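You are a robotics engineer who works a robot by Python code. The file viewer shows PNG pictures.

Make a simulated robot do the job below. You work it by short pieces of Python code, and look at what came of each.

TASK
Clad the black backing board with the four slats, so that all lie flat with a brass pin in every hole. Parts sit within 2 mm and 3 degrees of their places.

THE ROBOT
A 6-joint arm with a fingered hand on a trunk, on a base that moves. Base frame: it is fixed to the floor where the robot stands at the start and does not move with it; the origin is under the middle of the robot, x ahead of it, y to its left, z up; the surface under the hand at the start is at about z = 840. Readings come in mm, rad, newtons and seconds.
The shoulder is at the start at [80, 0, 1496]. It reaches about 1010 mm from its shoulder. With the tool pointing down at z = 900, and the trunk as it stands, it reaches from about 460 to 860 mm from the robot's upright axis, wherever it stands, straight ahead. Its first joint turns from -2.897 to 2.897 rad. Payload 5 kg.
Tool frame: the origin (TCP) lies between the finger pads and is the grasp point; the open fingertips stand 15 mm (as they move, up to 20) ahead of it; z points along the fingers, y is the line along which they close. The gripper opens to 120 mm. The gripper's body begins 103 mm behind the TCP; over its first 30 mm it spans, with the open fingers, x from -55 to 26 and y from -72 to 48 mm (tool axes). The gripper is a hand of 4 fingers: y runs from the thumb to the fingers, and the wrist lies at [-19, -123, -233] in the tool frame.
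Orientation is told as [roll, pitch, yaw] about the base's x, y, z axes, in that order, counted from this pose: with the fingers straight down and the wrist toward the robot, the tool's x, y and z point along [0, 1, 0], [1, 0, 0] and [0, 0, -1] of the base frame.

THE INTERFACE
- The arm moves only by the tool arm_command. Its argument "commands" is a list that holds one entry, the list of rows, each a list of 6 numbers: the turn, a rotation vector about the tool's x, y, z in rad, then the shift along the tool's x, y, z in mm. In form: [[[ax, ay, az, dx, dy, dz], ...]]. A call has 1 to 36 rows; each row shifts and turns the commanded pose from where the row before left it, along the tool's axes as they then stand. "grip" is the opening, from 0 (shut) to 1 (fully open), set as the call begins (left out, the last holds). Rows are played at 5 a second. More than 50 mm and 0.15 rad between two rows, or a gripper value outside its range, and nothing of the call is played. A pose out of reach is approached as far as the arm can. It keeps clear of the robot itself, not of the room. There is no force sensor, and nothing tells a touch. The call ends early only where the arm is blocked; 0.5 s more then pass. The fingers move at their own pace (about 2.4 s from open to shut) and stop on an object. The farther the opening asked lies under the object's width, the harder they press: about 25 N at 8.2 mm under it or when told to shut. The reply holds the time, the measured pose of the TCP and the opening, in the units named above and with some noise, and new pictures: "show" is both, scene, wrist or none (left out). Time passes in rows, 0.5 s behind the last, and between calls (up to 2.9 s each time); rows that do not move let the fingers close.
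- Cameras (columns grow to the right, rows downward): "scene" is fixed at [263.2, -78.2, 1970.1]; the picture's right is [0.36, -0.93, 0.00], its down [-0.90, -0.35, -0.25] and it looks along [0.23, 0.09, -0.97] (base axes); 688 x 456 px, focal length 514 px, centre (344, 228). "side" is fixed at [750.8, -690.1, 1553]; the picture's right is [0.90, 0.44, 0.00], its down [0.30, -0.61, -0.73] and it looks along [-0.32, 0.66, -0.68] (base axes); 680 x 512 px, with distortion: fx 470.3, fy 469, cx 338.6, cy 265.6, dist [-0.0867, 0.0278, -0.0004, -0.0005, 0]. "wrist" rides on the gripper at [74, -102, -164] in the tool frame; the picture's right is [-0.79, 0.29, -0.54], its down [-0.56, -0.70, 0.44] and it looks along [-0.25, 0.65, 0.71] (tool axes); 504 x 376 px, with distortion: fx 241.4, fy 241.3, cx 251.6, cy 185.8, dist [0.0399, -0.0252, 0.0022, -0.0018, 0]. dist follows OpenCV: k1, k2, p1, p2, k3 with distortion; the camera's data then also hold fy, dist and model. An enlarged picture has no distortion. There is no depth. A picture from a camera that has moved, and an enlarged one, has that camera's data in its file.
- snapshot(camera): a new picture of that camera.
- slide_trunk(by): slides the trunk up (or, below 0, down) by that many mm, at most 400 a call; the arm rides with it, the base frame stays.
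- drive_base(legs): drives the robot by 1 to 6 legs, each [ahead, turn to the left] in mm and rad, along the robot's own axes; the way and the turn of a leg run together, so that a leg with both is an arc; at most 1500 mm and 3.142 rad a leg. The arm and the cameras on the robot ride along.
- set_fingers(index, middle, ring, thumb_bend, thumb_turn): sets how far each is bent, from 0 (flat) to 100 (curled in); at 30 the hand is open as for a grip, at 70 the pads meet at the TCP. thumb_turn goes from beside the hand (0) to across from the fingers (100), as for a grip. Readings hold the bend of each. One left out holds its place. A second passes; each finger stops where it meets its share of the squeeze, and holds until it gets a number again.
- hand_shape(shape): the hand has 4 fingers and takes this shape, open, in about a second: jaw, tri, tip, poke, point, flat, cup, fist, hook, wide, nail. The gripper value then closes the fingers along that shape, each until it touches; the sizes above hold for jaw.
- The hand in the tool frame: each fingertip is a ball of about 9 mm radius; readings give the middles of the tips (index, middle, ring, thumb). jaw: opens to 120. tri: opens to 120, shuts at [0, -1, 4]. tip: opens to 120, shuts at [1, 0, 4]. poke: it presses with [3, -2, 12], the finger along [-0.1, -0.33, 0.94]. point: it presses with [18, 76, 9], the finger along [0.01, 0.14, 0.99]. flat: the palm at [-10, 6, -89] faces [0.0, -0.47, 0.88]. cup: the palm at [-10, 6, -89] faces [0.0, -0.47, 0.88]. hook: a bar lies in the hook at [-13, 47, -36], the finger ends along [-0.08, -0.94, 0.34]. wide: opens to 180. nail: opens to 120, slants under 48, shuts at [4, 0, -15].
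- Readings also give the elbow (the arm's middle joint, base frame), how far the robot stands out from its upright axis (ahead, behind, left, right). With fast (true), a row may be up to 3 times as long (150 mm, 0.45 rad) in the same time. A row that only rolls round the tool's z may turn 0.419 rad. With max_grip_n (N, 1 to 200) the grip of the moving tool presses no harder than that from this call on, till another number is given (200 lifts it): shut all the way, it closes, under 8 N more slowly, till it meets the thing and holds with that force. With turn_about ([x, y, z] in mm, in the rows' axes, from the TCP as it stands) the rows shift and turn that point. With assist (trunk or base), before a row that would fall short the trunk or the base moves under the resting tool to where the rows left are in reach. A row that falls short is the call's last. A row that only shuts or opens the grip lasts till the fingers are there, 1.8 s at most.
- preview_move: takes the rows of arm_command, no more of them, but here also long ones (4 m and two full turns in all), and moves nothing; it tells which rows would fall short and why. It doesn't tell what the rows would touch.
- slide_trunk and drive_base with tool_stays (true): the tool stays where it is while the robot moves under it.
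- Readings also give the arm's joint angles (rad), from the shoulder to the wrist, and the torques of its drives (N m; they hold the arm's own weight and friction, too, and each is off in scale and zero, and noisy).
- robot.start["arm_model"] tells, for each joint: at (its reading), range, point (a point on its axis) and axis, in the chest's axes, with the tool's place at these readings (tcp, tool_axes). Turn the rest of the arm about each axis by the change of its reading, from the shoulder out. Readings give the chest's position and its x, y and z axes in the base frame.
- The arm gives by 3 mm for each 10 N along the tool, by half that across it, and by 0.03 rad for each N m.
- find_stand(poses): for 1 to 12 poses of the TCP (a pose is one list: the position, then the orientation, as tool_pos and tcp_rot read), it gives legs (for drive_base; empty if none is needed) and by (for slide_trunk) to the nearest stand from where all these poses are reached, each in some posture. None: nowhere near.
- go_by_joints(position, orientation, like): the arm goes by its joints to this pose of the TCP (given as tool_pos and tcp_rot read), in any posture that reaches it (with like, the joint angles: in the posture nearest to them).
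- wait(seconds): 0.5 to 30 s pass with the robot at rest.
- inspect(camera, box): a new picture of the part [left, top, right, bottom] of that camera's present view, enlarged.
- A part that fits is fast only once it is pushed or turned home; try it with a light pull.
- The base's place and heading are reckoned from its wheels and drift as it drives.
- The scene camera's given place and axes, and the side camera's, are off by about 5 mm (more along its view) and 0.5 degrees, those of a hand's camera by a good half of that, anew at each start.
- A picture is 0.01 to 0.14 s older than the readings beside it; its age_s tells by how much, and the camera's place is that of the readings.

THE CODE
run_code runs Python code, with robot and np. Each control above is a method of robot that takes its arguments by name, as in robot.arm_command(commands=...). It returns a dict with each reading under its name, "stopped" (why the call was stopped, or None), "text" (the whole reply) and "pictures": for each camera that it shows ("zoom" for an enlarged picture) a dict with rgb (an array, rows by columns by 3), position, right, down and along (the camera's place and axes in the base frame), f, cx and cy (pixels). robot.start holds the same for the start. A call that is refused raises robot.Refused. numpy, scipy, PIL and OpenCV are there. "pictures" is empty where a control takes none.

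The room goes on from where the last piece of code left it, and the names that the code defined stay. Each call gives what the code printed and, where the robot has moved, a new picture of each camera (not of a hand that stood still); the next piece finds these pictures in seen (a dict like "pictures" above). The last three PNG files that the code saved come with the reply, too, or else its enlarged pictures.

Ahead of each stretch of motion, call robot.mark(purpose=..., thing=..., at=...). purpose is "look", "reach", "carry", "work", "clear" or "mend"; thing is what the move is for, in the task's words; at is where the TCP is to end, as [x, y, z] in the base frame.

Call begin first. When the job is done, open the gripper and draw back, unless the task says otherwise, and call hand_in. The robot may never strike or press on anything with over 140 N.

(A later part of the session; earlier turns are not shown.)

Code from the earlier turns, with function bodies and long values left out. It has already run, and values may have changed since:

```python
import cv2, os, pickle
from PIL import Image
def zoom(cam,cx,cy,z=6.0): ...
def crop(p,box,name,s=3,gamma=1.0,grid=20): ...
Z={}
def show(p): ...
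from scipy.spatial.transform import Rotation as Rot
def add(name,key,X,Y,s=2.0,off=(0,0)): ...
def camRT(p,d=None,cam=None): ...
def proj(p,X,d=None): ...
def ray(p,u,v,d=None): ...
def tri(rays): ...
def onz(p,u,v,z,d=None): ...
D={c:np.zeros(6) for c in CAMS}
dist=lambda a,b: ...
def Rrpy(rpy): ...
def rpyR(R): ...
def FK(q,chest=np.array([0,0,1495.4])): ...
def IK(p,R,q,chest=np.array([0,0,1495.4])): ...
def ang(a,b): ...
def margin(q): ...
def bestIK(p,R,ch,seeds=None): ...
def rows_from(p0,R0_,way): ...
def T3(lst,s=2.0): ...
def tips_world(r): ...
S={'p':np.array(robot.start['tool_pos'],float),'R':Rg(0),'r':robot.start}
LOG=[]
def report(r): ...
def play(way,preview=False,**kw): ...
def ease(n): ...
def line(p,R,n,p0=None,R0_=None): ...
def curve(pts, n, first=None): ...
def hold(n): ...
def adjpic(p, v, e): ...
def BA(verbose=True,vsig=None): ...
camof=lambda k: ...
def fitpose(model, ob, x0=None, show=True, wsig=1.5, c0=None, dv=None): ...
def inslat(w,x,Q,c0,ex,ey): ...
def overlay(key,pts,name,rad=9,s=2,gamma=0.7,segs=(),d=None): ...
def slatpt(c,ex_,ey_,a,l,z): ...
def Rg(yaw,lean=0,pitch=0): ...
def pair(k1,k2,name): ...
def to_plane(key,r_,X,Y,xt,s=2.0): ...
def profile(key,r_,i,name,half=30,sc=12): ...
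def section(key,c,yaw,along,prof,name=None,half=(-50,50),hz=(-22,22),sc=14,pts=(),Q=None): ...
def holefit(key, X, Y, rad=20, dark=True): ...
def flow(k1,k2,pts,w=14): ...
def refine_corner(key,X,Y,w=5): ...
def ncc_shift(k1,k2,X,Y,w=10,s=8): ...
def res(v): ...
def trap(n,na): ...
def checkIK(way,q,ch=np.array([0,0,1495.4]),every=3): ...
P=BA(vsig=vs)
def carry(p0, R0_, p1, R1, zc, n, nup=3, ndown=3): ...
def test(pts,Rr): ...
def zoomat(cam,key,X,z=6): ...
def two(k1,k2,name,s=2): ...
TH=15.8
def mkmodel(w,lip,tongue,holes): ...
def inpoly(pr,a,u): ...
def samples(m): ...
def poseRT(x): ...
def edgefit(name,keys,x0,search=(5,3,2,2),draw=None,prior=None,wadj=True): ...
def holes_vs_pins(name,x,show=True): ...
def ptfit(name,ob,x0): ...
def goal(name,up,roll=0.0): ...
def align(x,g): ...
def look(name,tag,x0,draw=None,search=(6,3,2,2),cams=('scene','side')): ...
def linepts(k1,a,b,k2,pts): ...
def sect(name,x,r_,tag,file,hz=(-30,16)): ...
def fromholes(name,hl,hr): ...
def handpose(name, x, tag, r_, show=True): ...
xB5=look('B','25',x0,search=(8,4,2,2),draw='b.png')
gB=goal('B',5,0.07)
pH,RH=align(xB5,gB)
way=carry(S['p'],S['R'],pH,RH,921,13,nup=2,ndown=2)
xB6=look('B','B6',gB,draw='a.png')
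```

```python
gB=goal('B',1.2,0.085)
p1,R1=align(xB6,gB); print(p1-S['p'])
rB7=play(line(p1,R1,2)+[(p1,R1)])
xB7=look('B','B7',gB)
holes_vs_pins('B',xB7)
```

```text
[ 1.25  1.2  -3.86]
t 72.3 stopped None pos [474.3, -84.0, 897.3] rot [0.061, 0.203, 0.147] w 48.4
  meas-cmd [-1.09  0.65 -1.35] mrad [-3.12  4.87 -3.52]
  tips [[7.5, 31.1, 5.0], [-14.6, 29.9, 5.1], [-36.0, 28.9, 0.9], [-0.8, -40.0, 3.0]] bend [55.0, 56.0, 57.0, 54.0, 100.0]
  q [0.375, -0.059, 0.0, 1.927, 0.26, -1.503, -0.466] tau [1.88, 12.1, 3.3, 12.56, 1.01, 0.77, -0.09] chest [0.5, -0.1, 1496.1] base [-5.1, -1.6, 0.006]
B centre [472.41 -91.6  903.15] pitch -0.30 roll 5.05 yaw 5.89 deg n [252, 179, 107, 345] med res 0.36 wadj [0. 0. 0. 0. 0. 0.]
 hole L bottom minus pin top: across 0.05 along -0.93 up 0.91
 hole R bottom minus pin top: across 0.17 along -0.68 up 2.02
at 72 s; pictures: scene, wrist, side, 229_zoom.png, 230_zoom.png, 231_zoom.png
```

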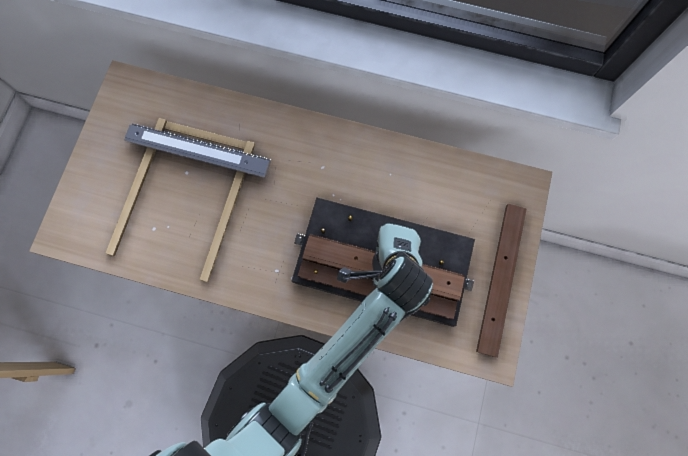

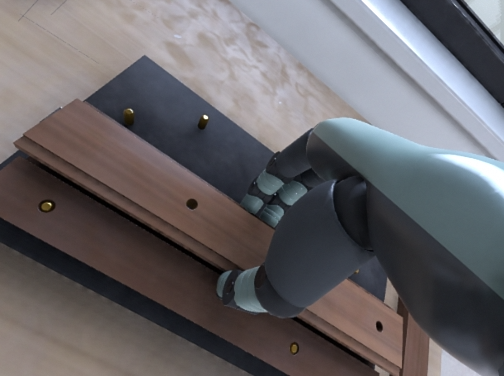

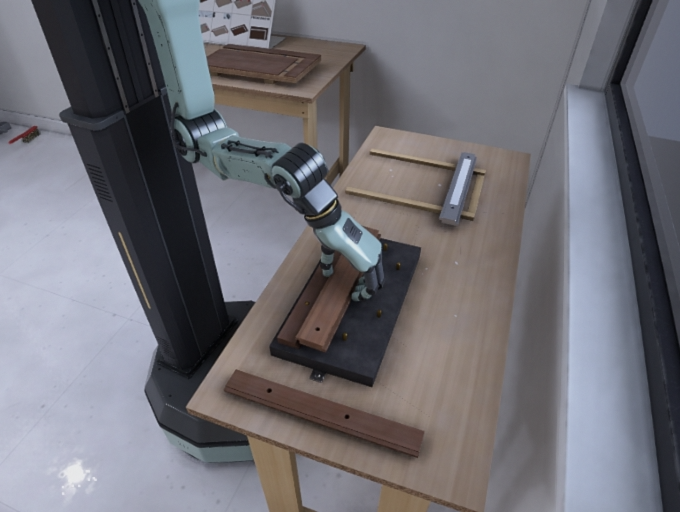

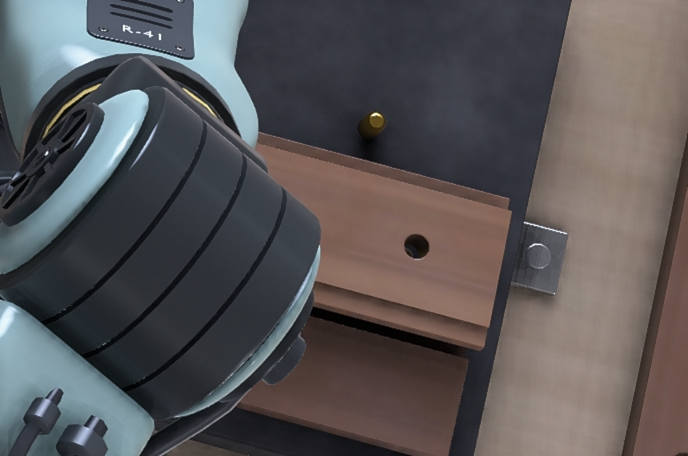

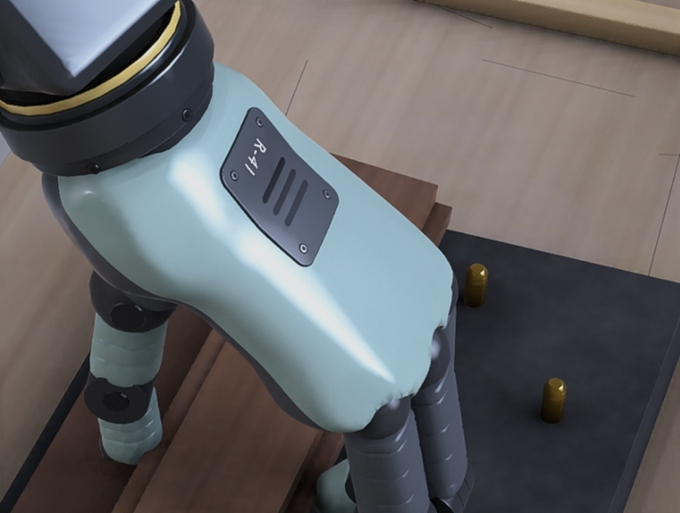

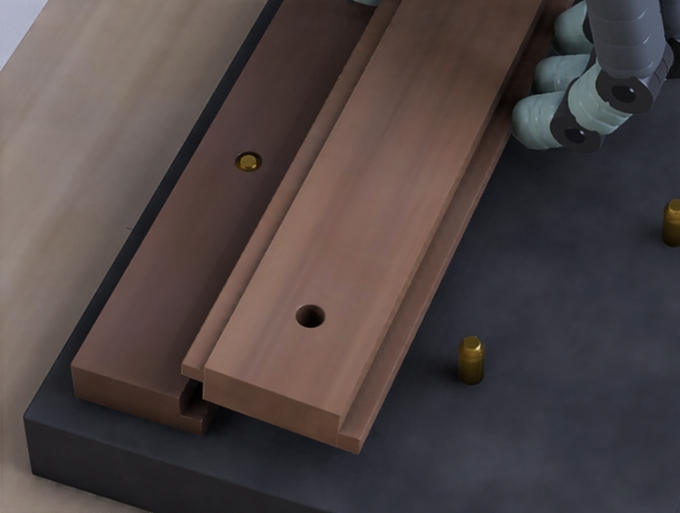

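```python
gB=goal('B',-4.8,0.087)
p1,R1=align(xB7,gB); print(p1-S['p'])
rB8=play(line(p1,R1,3)+[(p1,R1)])
xB8=look('B','B8',gB,draw='a.png')
holes_vs_pins('B',xB8)
```

```text
[-0.17  0.73 -6.01]
t 73.2 stopped None pos [474.0, -84.1, 891.9] rot [0.064, 0.194, 0.147] w 48.3
  meas-cmd [-1.21 -0.19 -0.73] mrad [-4.21 -3.   -3.54]
  tips [[7.5, 31.1, 5.0], [-14.6, 29.9, 5.1], [-36.2, 28.8, 1.0], [-0.8, -40.0, 3.0]] bend [55.0, 56.0, 57.0, 54.0, 100.0]
  q [0.38, -0.066, 0.0, 1.915, 0.269, -1.48, -0.475] tau [1.62, 12.85, 3.44, 11.5, 0.62, 0.95, -0.11] chest [0.6, 0.1, 1496.1] base [-5.1, -1.6, 0.006]
B centre [471.88 -91.26 897.38] pitch -0.13 roll 4.60 yaw 5.83 deg n [266, 177, 105, 348] med res 0.27 wadj [0. 0. 0. 0. 0. 0.]
 hole L bottom minus pin top: across -0.25 along -0.49 up -4.68
 hole R bottom minus pin top: across -0.35 along -0.24 up -4.17
at 73 s; pictures: scene, wrist, side, a.png
```

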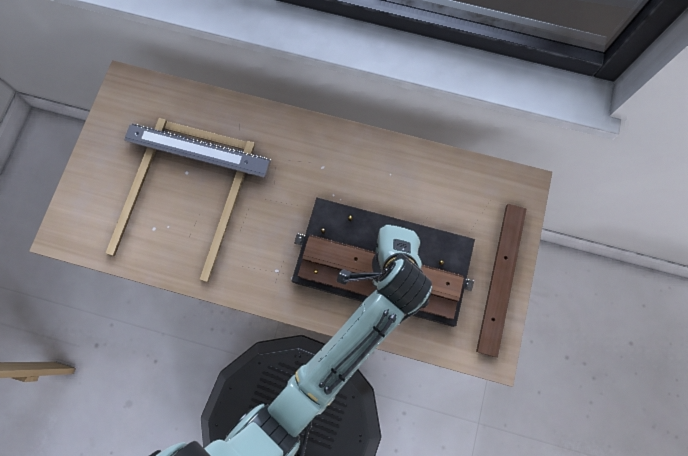

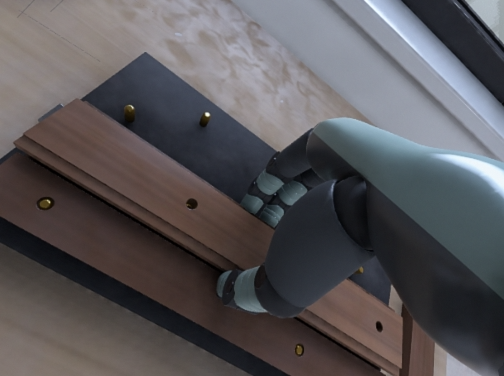

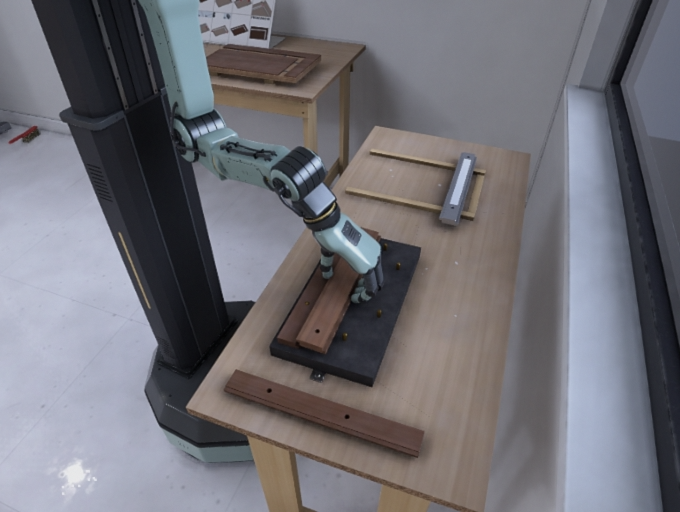

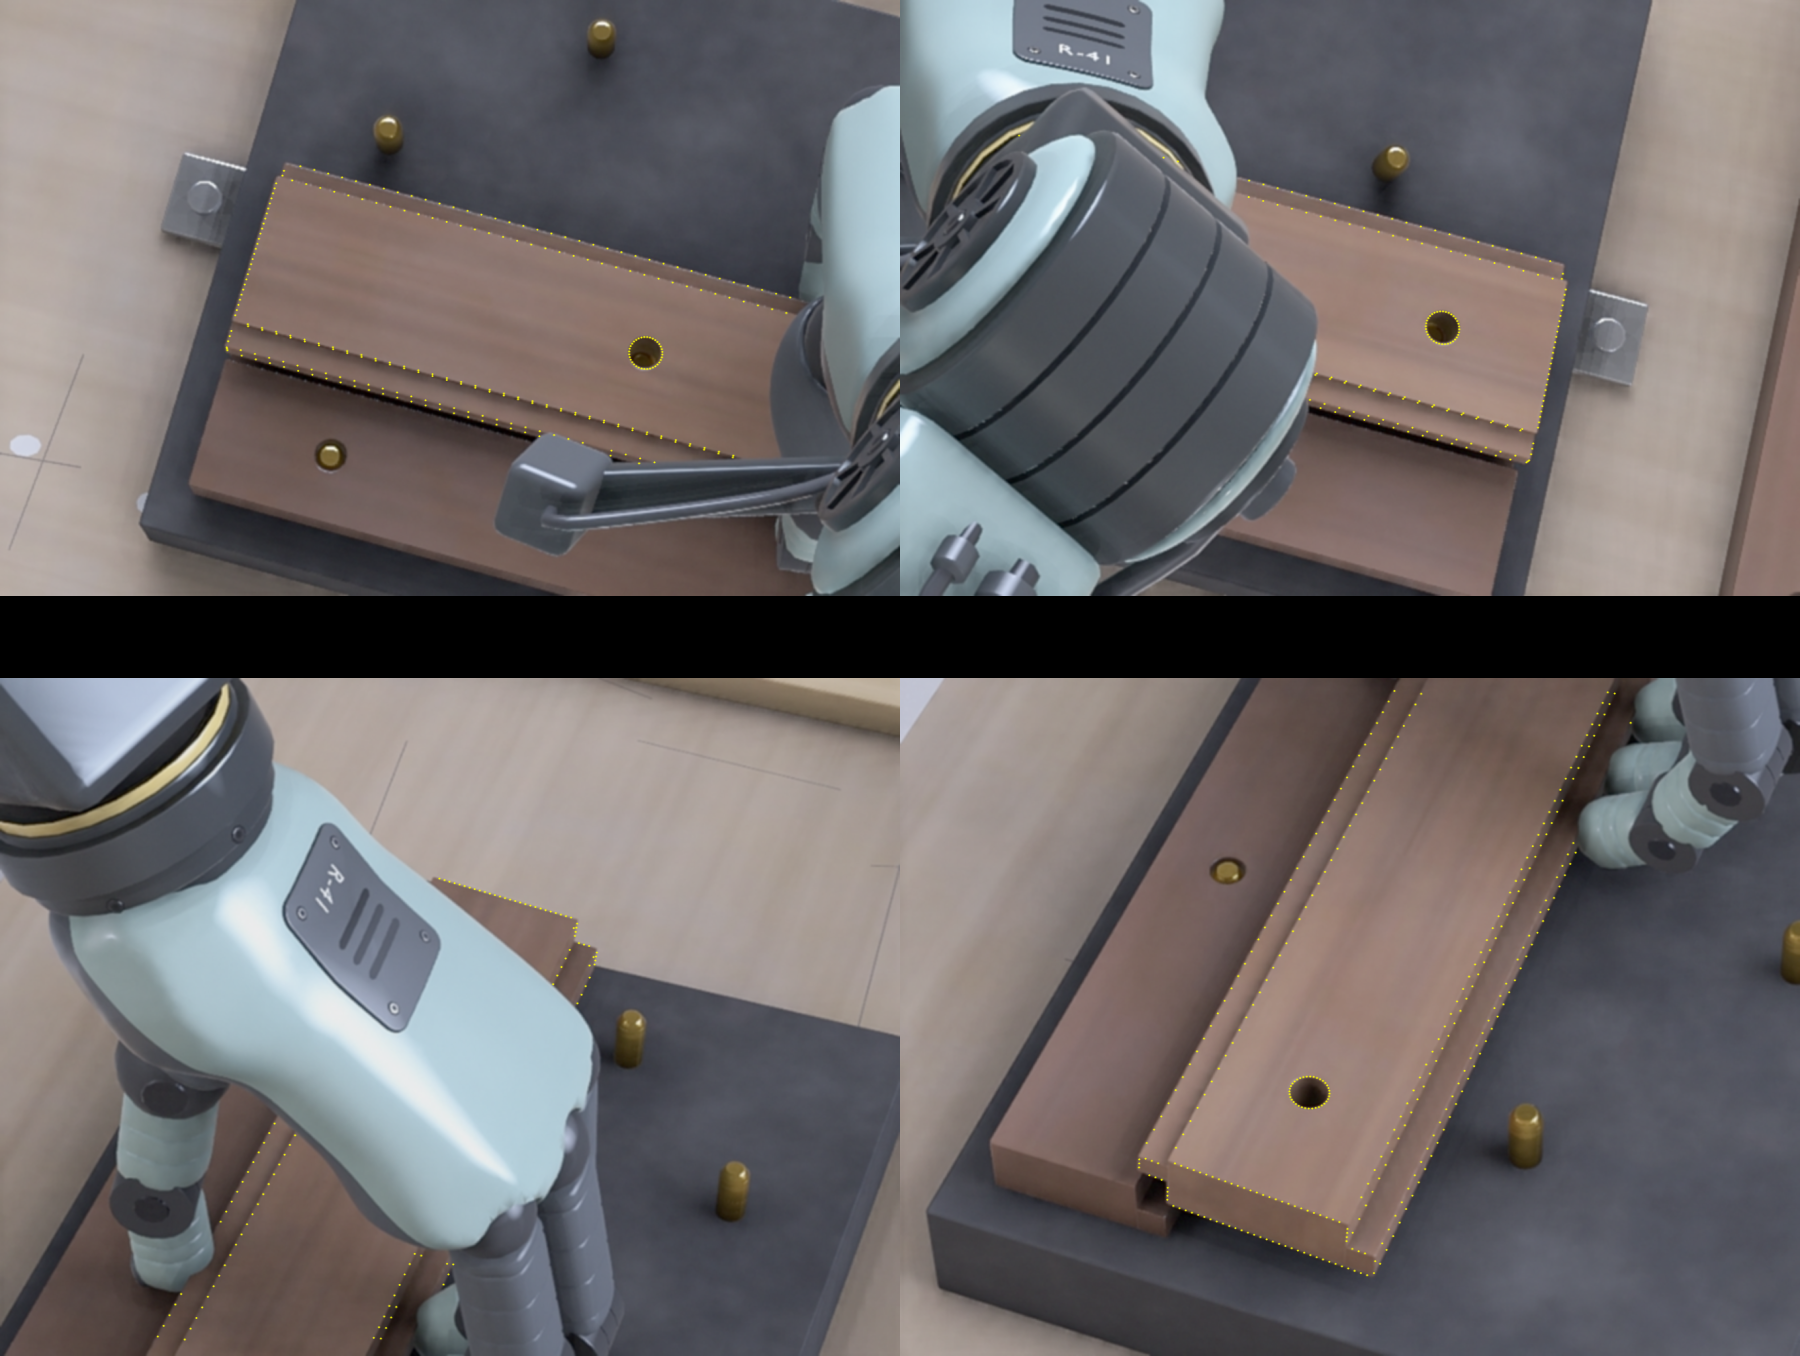

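```python
pU=S['p']+[0,0,22]
robot.mark(purpose='clear',thing='second slat (wide, brown)',at=[float(v) for v in np.round(pU,0)])
rB9=play(hold(3)+line(pU,S['R'],3),grip=0.55)
xB9=look('B','B9',goal('B',-15.9,0),draw='a.png')
holes_vs_pins('B',xB9)
```

```text
t 75.9 stopped None pos [473.3, -84.0, 913.4] rot [0.062, 0.192, 0.147] w 66.0
  meas-cmd [-1.91 -0.09 -1.23] mrad [-5.85 -5.27 -3.16]
  tips [[8.2, 42.3, 5.4], [-14.4, 42.7, 5.1], [-36.5, 42.7, 0.6], [0.4, -42.4, 4.7]] bend [48.0, 48.0, 48.0, 48.0, 100.0]
  q [0.38, -0.058, 0.0, 1.969, 0.267, -1.539, -0.459] tau [1.53, 13.2, 3.42, 11.8, 0.96, 0.53, -0.18] chest [0.5, -0.1, 1496.1] base [-5.1, -1.6, 0.006]
B centre [470.97 -91.31 886.38] pitch 0.11 roll 0.21 yaw 5.90 deg n [244, 167, 134, 373] med res 0.26 wadj [0. 0. 0. 0. 0. 0.]
 hole L bottom minus pin top: across -0.02 along -0.38 up -15.49
 hole R bottom minus pin top: across 0.11 along -0.13 up -15.81
at 76 s; pictures: scene, wrist, side, a.png
```

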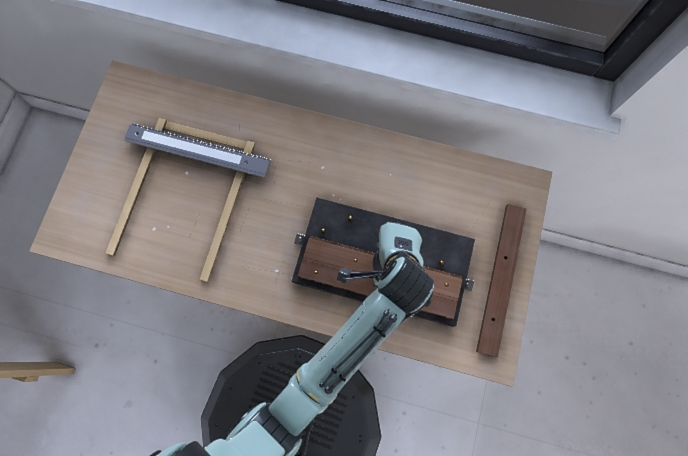

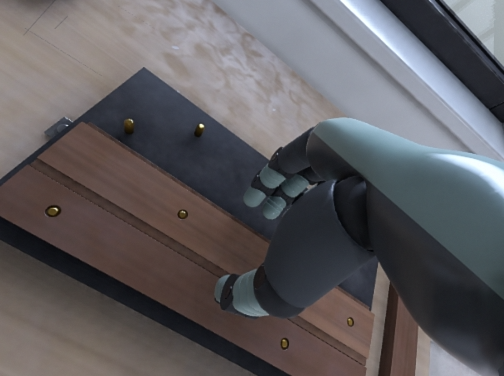

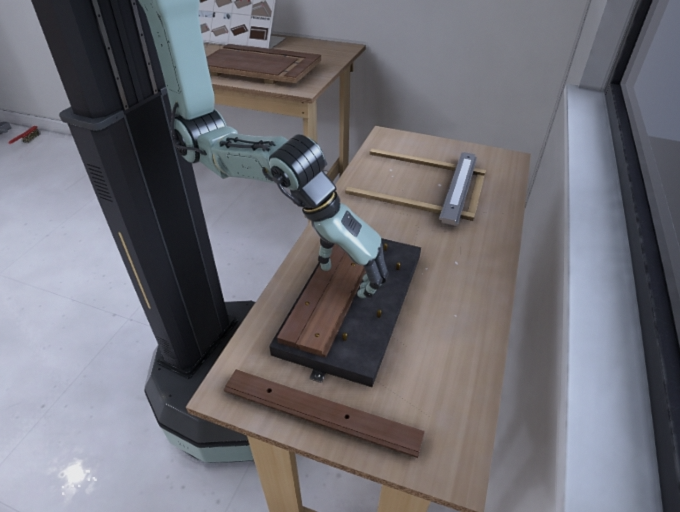

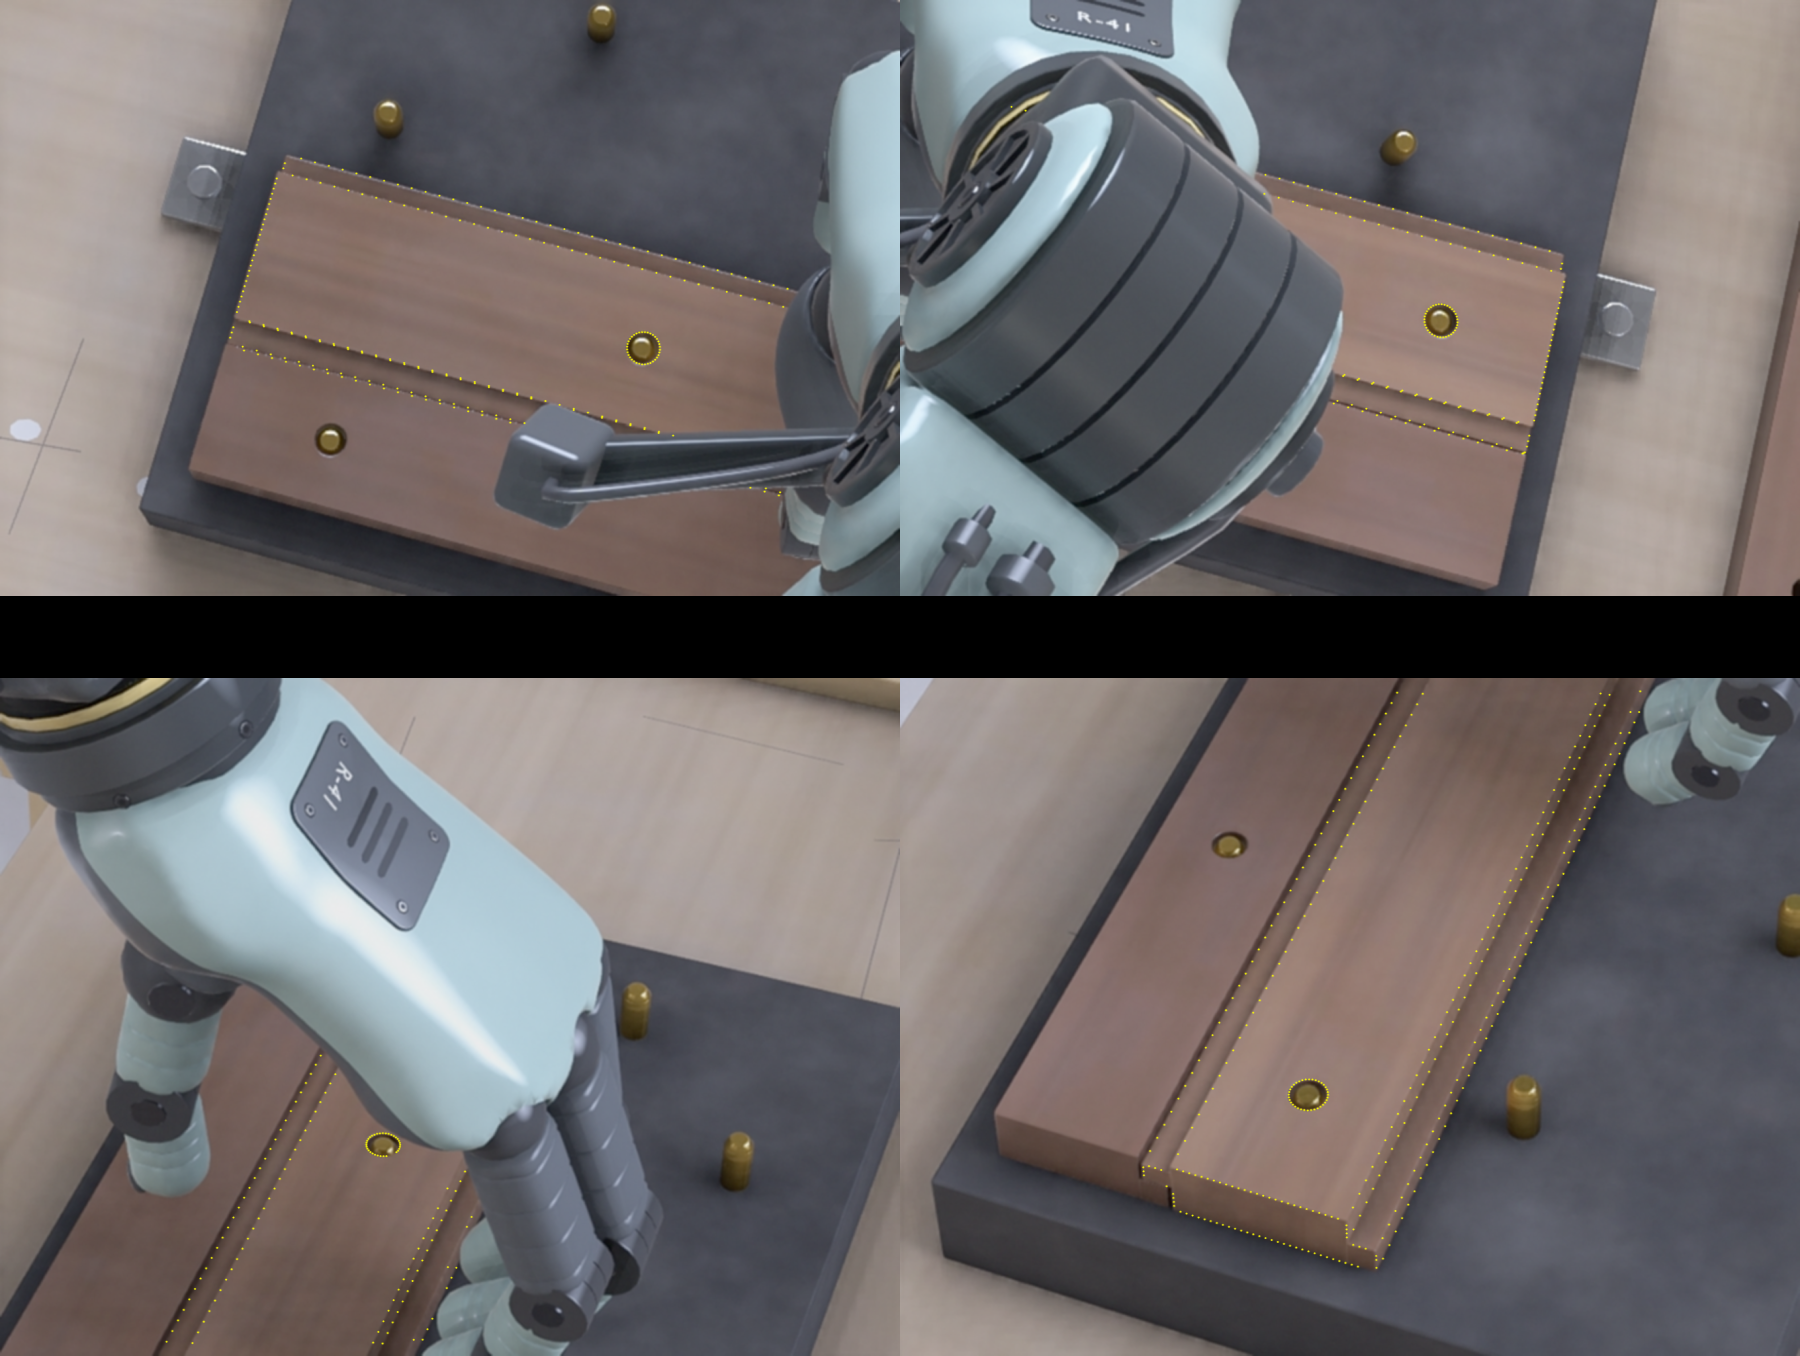

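```python
xG0=fromholes('G',P['G_h1'],P['G_h2']); print(xG0)
xG1=look('G','G1',xG0,draw='a.png')
zoomat('scene','cGm',xG1[:3],6); zoomat('side','sGm',xG1[:3],6)
Image.fromarray(cv2.resize(Z['cGm']['rgb'],None,fx=2,fy=2,interpolation=cv2.INTER_CUBIC)).save('b.png')
Image.fromarray(cv2.resize(Z['sGm']['rgb'],None,fx=2,fy=2,interpolation=cv2.INTER_CUBIC)).save('c.png')
```

```text
[579.66 403.41 868.1    0.    -0.     0.1 ]
G centre [579.68 403.35 868.09] pitch 0.03 roll -0.99 yaw 5.88 deg n [345, 367, 458, 525] med res 0.40 wadj [0. 0. 0. 0. 0. 0.]
at 76 s; pictures: a.png, b.png, c.png
```

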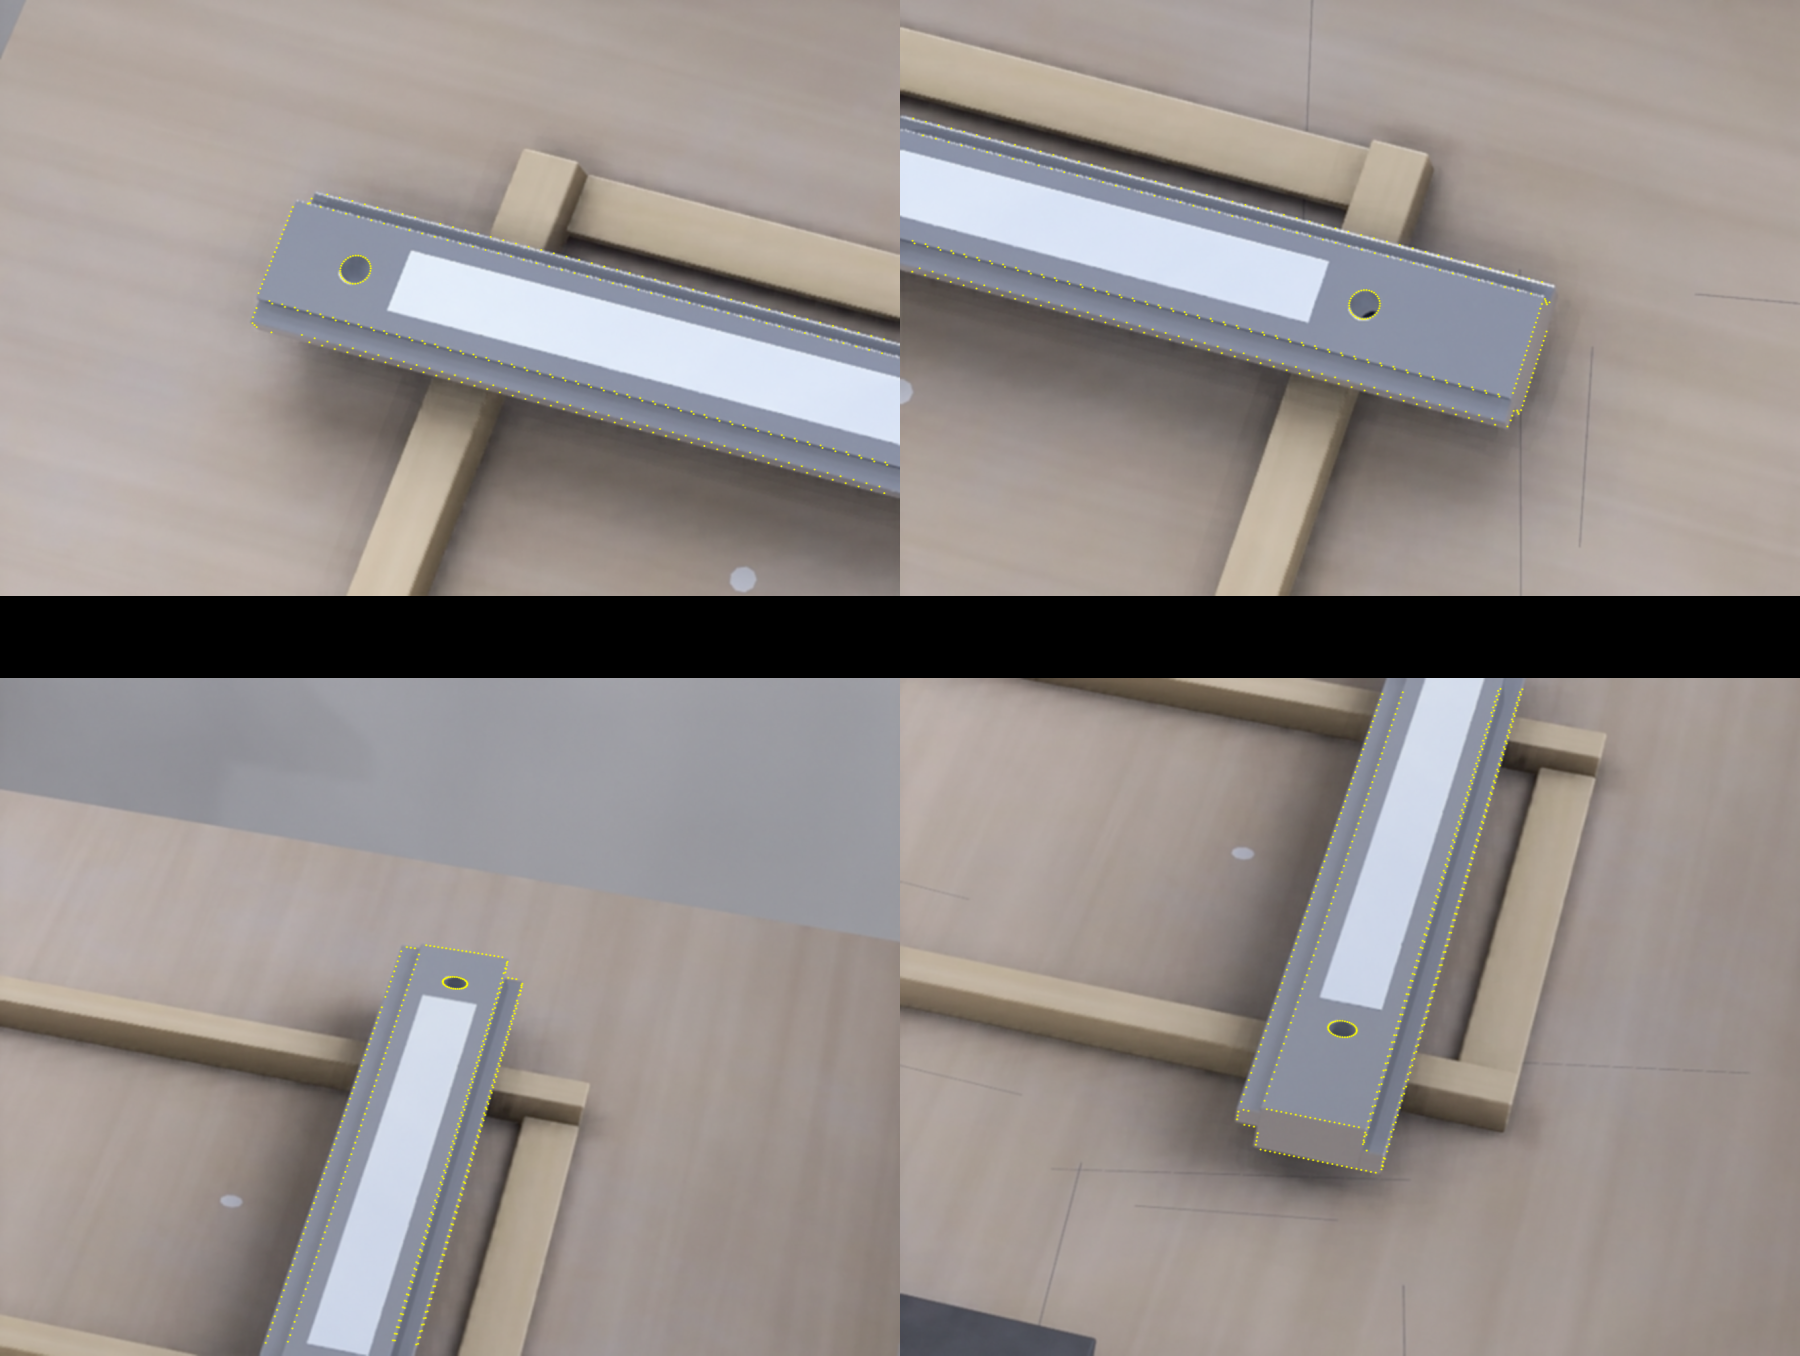

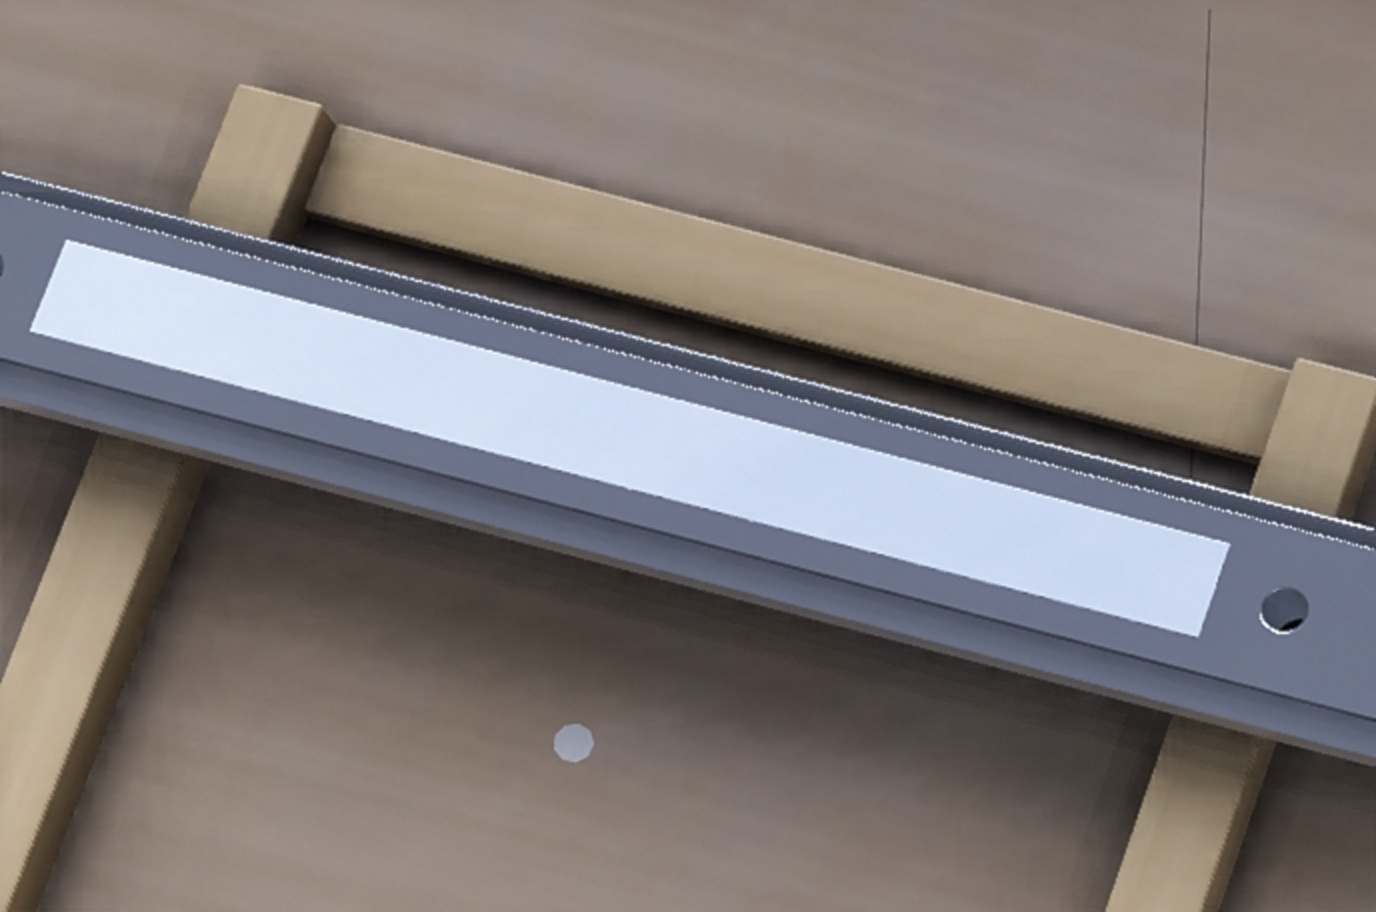

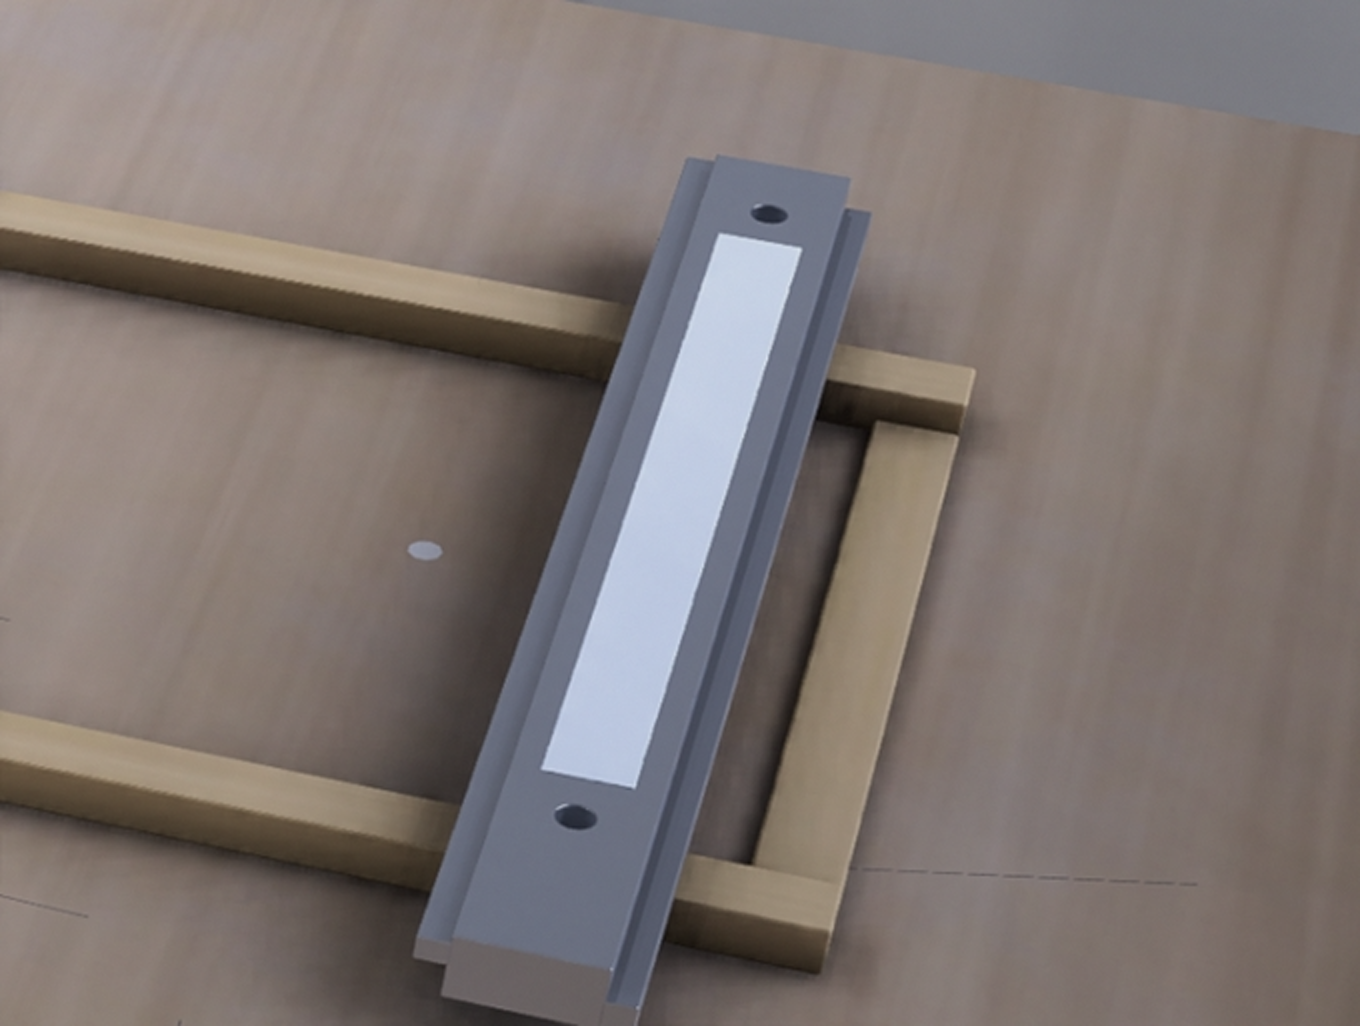

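```python
xG=xG1.copy(); xG[3:5]=0
Q,t=poseRT(xG)
for k,pts in (('sGm',[(875,422),(752,865),(958,433)]),('cGm',[(340,124),(308,212),(1288,371),(1258,458)])):
    for u,v in pts:
        print(k,[(np.round((onz(Z[k],u/2+.25,v/2+.25,z,D[camof(k)])-t)@Q,1)) for z in (844.3,)])
# grip of B in the slat frame, for reference
Qb,tb=poseRT(xB5); print('B grip TCP in slat frame',(np.array(LOG[-5]['tool_pos'])-tb)@Qb, LOG[-5]['t'])
for r in LOG[-9:]: print(r['t'],r['tool_pos'],r['tcp_rot'],r['gripper_width'],r['fingertips'])
```

```text
sGm [array([ 36.9,  99.2, -23.8])]
sGm [array([ 36.8, -90.2, -23.8])]
sGm [array([ 56.2, 101.2, -23.8])]
cGm [array([ 56.2, 100. , -23.8])]
cGm [array([ 36.5,  99.6, -23.8])]
cGm [array([ 55.8, -98.4, -23.8])]
cGm [array([ 36.7, -98.4, -23.8])]
B grip TCP in slat frame [ 4.16  6.28 -4.91] 67.8
62.8 [775.1, 47.8, 855.2] [0.049, -0.003, 0.146] 65.4 [[7.8, 42.3, 4.6], [-13.7, 42.0, 5.4], [-36.9, 43.3, 1.3], [-0.1, -42.0, 3.3]]
64.3 [775.4, 48.2, 853.1] [0.05, 0.139, 0.069] 66.7 [[7.8, 42.3, 4.6], [-13.7, 42.0, 5.4], [-36.9, 43.3, 1.3], [0.2, -44.0, 4.3]]
64.9 [775.2, 48.9, 851.7] [0.053, 0.156, 0.07] 66.7 [[7.8, 42.3, 4.6], [-13.7, 42.0, 5.4], [-36.9, 43.3, 1.3], [0.2, -44.0, 4.3]]
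66.7 [775.6, 48.9, 851.9] [0.053, 0.155, 0.07] 49.1 [[7.5, 31.1, 5.0], [-14.6, 29.9, 5.1], [-36.0, 28.9, 0.9], [0.9, -40.1, 2.6]]
67.8 [776.5, 50.7, 869.4] [0.055, 0.157, 0.067] 48.2 [[7.5, 31.1, 5.0], [-14.6, 29.9, 5.1], [-36.0, 28.9, 0.9], [-0.8, -40.0, 3.0]]
71.6 [473.6, -85.4, 903.0] [0.061, 0.203, 0.147] 48.4 [[7.5, 31.1, 5.0], [-14.6, 29.9, 5.1], [-36.0, 28.9, 0.9], [-0.8, -40.0, 3.0]]
72.3 [474.3, -84.0, 897.3] [0.061, 0.203, 0.147] 48.4 [[7.5, 31.1, 5.0], [-14.6, 29.9, 5.1], [-36.0, 28.9, 0.9], [-0.8, -40.0, 3.0]]
73.2 [474.0, -84.1, 891.9] [0.064, 0.194, 0.147] 48.3 [[7.5, 31.1, 5.0], [-14.6, 29.9, 5.1], [-36.2, 28.8, 1.0], [-0.8, -40.0, 3.0]]
75.9 [473.3, -84.0, 913.4] [0.062, 0.192, 0.147] 66.0 [[8.2, 42.3, 5.4], [-14.4, 42.7, 5.1], [-36.5, 42.7, 0.6], [0.4, -42.4, 4.7]]
at 76 s; pictures: none, as the robot has not moved
```

```python
Q,t=poseRT(xG)
RG=Rg(xG[5]+0.042,0.13,0.05)
pG=slatpt(t,Q[:,0],Q[:,1],-0.3,6.5,863.2)
def tipsin(p,R,tips,x):
    Q,t=poseRT(x); return (p+np.array(tips)@R.T-t)@Q+[0,0,TH]
op=lambda w:[[7.8,w/2+9.3,5.0],[-14.2,w/2+9.3,5.2],[-36.5,w/2+9.6,0.8],[0,-w/2-9.4,4.0]]
print(tipsin(pG+[0,0,2.5],RG,op(57),xG)); print(tipsin(pG,RG,op(50),xG)); print(tipsin(pG,RG,op(39),xG))
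p0=S['p']; p1=pG+[0,0,2.5]
n=17; ss=trap(n,4); rv=Rot.from_matrix(S['R'].T@RG).as_rotvec(); way=[]
for i,s_ in enumerate(ss):
    p=p0+(p1-p0)*s_; p[0]+=22*np.sin(np.pi*s_)
    p[2]=np.interp(s_,[0,0.05,0.7,0.9,0.97,1],[p0[2],921,921,912,900,888])
    way.append((p,S['R']@Rot.from_rotvec(rv*s_).as_matrix()))
for z in (877,869,p1[2]): way.append((np.array([p1[0],p1[1],z]),RG))
for p,_ in way: print(p)
checkIK(way,rB9['joint angles'])
play(way,preview=True)
```

```text
[[ 36.21  16.08   3.95]
 [ 36.97  -5.87   2.66]
 [ 38.63 -28.31   5.87]
 [-38.37   5.1   14.37]]
[[ 32.75  15.94   1.9 ]
 [ 33.5   -6.01   0.61]
 [ 35.17 -28.46   3.83]
 [-34.91   5.25  11.41]]
[[ 27.3   15.71   2.61]
 [ 28.05  -6.24   1.33]
 [ 29.72 -28.69   4.54]
 [-29.46   5.47  10.7 ]]
[477.47 -77.47 916.3 ]
[482.93 -61.81 920.33]
[491.54 -36.94 921.  ]
[503.06  -2.86 921.  ]
[514.93  33.98 921.  ]
[525.98  70.83 921.  ]
[536.03 107.67 921.  ]
[544.95 144.51 921.  ]
[552.68 181.36 921.  ]
[559.2 218.2 921. ]
[564.6  255.04 921.  ]
[569.   291.88 918.25]
[572.57 328.73 914.89]
[575.35 362.81 911.17]
[577.17 387.68 902.53]
[578.27 403.33 893.22]
[578.72 409.78 888.  ]
[578.72 409.78 877.  ]
[578.72 409.78 869.  ]
[578.72 409.78 865.7 ]
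0 [477.47 -77.47 916.3 ] [ 0.36 -0.05  0.    1.97  0.26 -1.55 -0.44] 0.0
3 [503.06  -2.86 921.  ] [ 0.14 -0.04  0.    1.97  0.18 -1.5  -0.23] 0.0
6 [536.03 107.67 921.  ] [-0.16  0.03  0.    1.89  0.04 -1.44  0.04] 0.0
9 [559.2 218.2 921. ] [-0.41  0.15  0.    1.74 -0.08 -1.4   0.28] 0.0
12 [572.57 328.73 914.89] [-0.61  0.3   0.    1.51 -0.18 -1.34  0.48] 0.0
15 [578.27 403.33 893.22] [-0.72  0.43  0.    1.25 -0.25 -1.22  0.62] 0.0
18 [578.72 409.78 869.  ] [-0.73  0.45  0.    1.15 -0.26 -1.15  0.65] 0.0
19 [578.72 409.78 865.7 ] [-0.73  0.45  0.    1.14 -0.27 -1.14  0.66] 0.0
20 rows, max 0.005146828013424624 38.70893152526842
every row is in reach
fingertips at the last pose, as now bent (base frame): [[618.0, 424.0, 854.0], [622.0, 402.0, 853.0], [626.0, 380.0, 856.0], [536.0, 404.0, 866.0]]
at 76 s; pictures: scene, wrist, side
```

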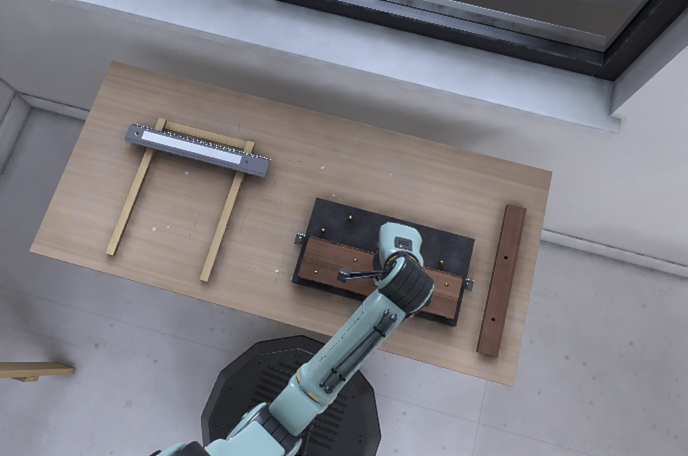

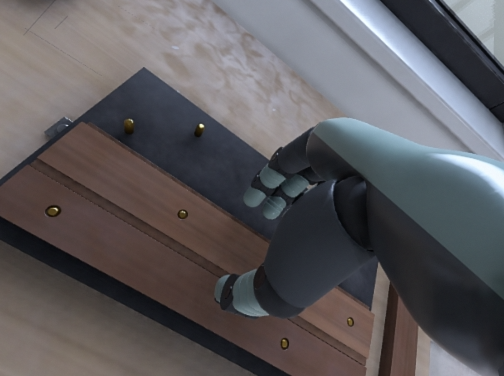

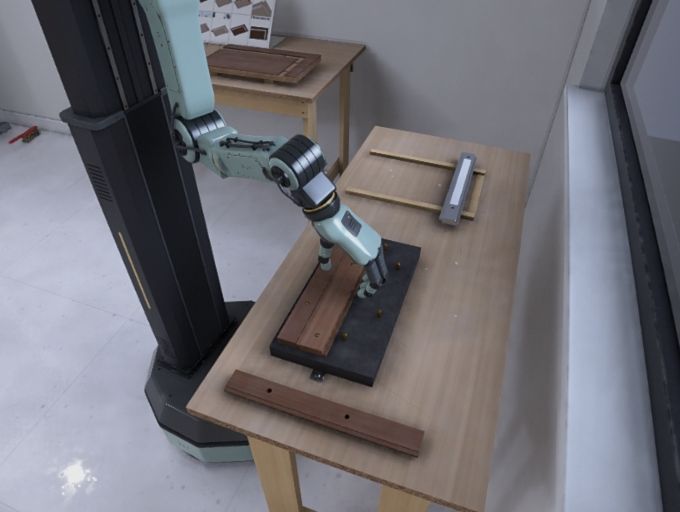

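```python
pG[2]=863.9
way[-1]=(pG+[0,0,2.8],RG); way[-2]=(pG+[0,0,6],RG)
robot.mark(purpose='reach',thing='third slat (grey, with the white strip)',at=[float(v) for v in np.round(pG,0)])
rG2=play(way,grip=0.475)
```

```text
t 80.3 stopped None pos [579.1, 410.3, 864.9] rot [0.049, 0.133, 0.142] w 56.4
  meas-cmd [ 0.38  0.52 -1.8 ] mrad [-1.41  2.83 -2.43]
  tips [[7.9, 38.0, 4.7], [-14.2, 36.8, 5.4], [-35.5, 38.8, 0.8], [0.4, -38.0, 3.1]] bend [51.0, 51.0, 51.0, 51.0, 100.0]
  q [-0.726, 0.45, 0.0, 1.131, -0.267, -1.133, 0.661] tau [1.5, 25.34, 3.59, 12.17, -0.2, 0.89, -0.11] chest [0.4, 0.1, 1496.1] base [-5.1, -1.6, 0.006]
at 80 s; pictures: scene, wrist, side
```

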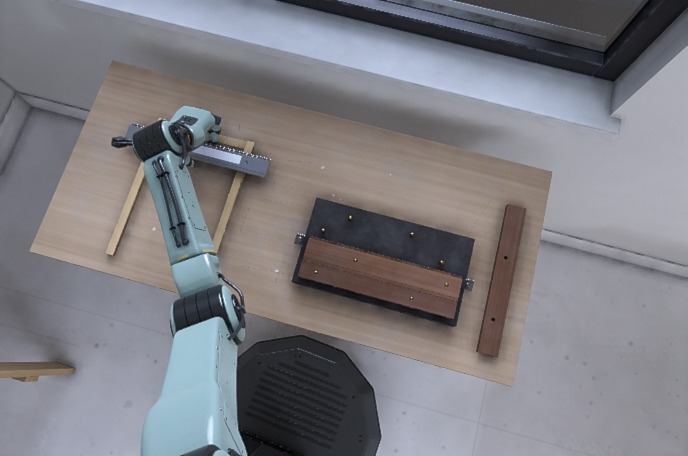

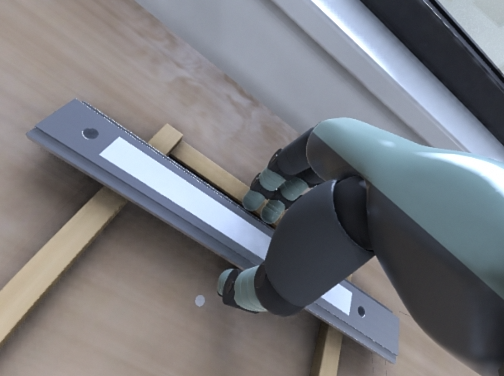

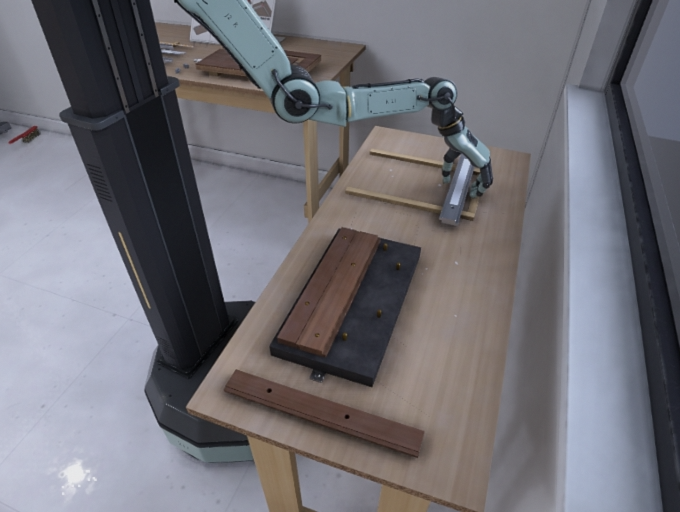

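```python
sect('G',xG,rG2,'G2','b.png')
Image.fromarray(cv2.resize(Z['s_G2']['rgb'],None,fx=2,fy=2,interpolation=cv2.INTER_CUBIC)).save('a.png')
Z['wG2']=zoom('wrist',245,245,3)
Image.fromarray(cv2.resize(Z['wG2']['rgb'],None,fx=2,fy=2,interpolation=cv2.INTER_CUBIC)).save('c.png')
```

```text
tips in slat frame (across, along, up from bottom)
 [[ 36.88  16.55   3.3 ]
 [ 36.32  -5.53   1.7 ]
 [ 39.62 -26.91   4.95]
 [-37.93   6.03  14.6 ]]
at 80 s; pictures: b.png, a.png, c.png
```

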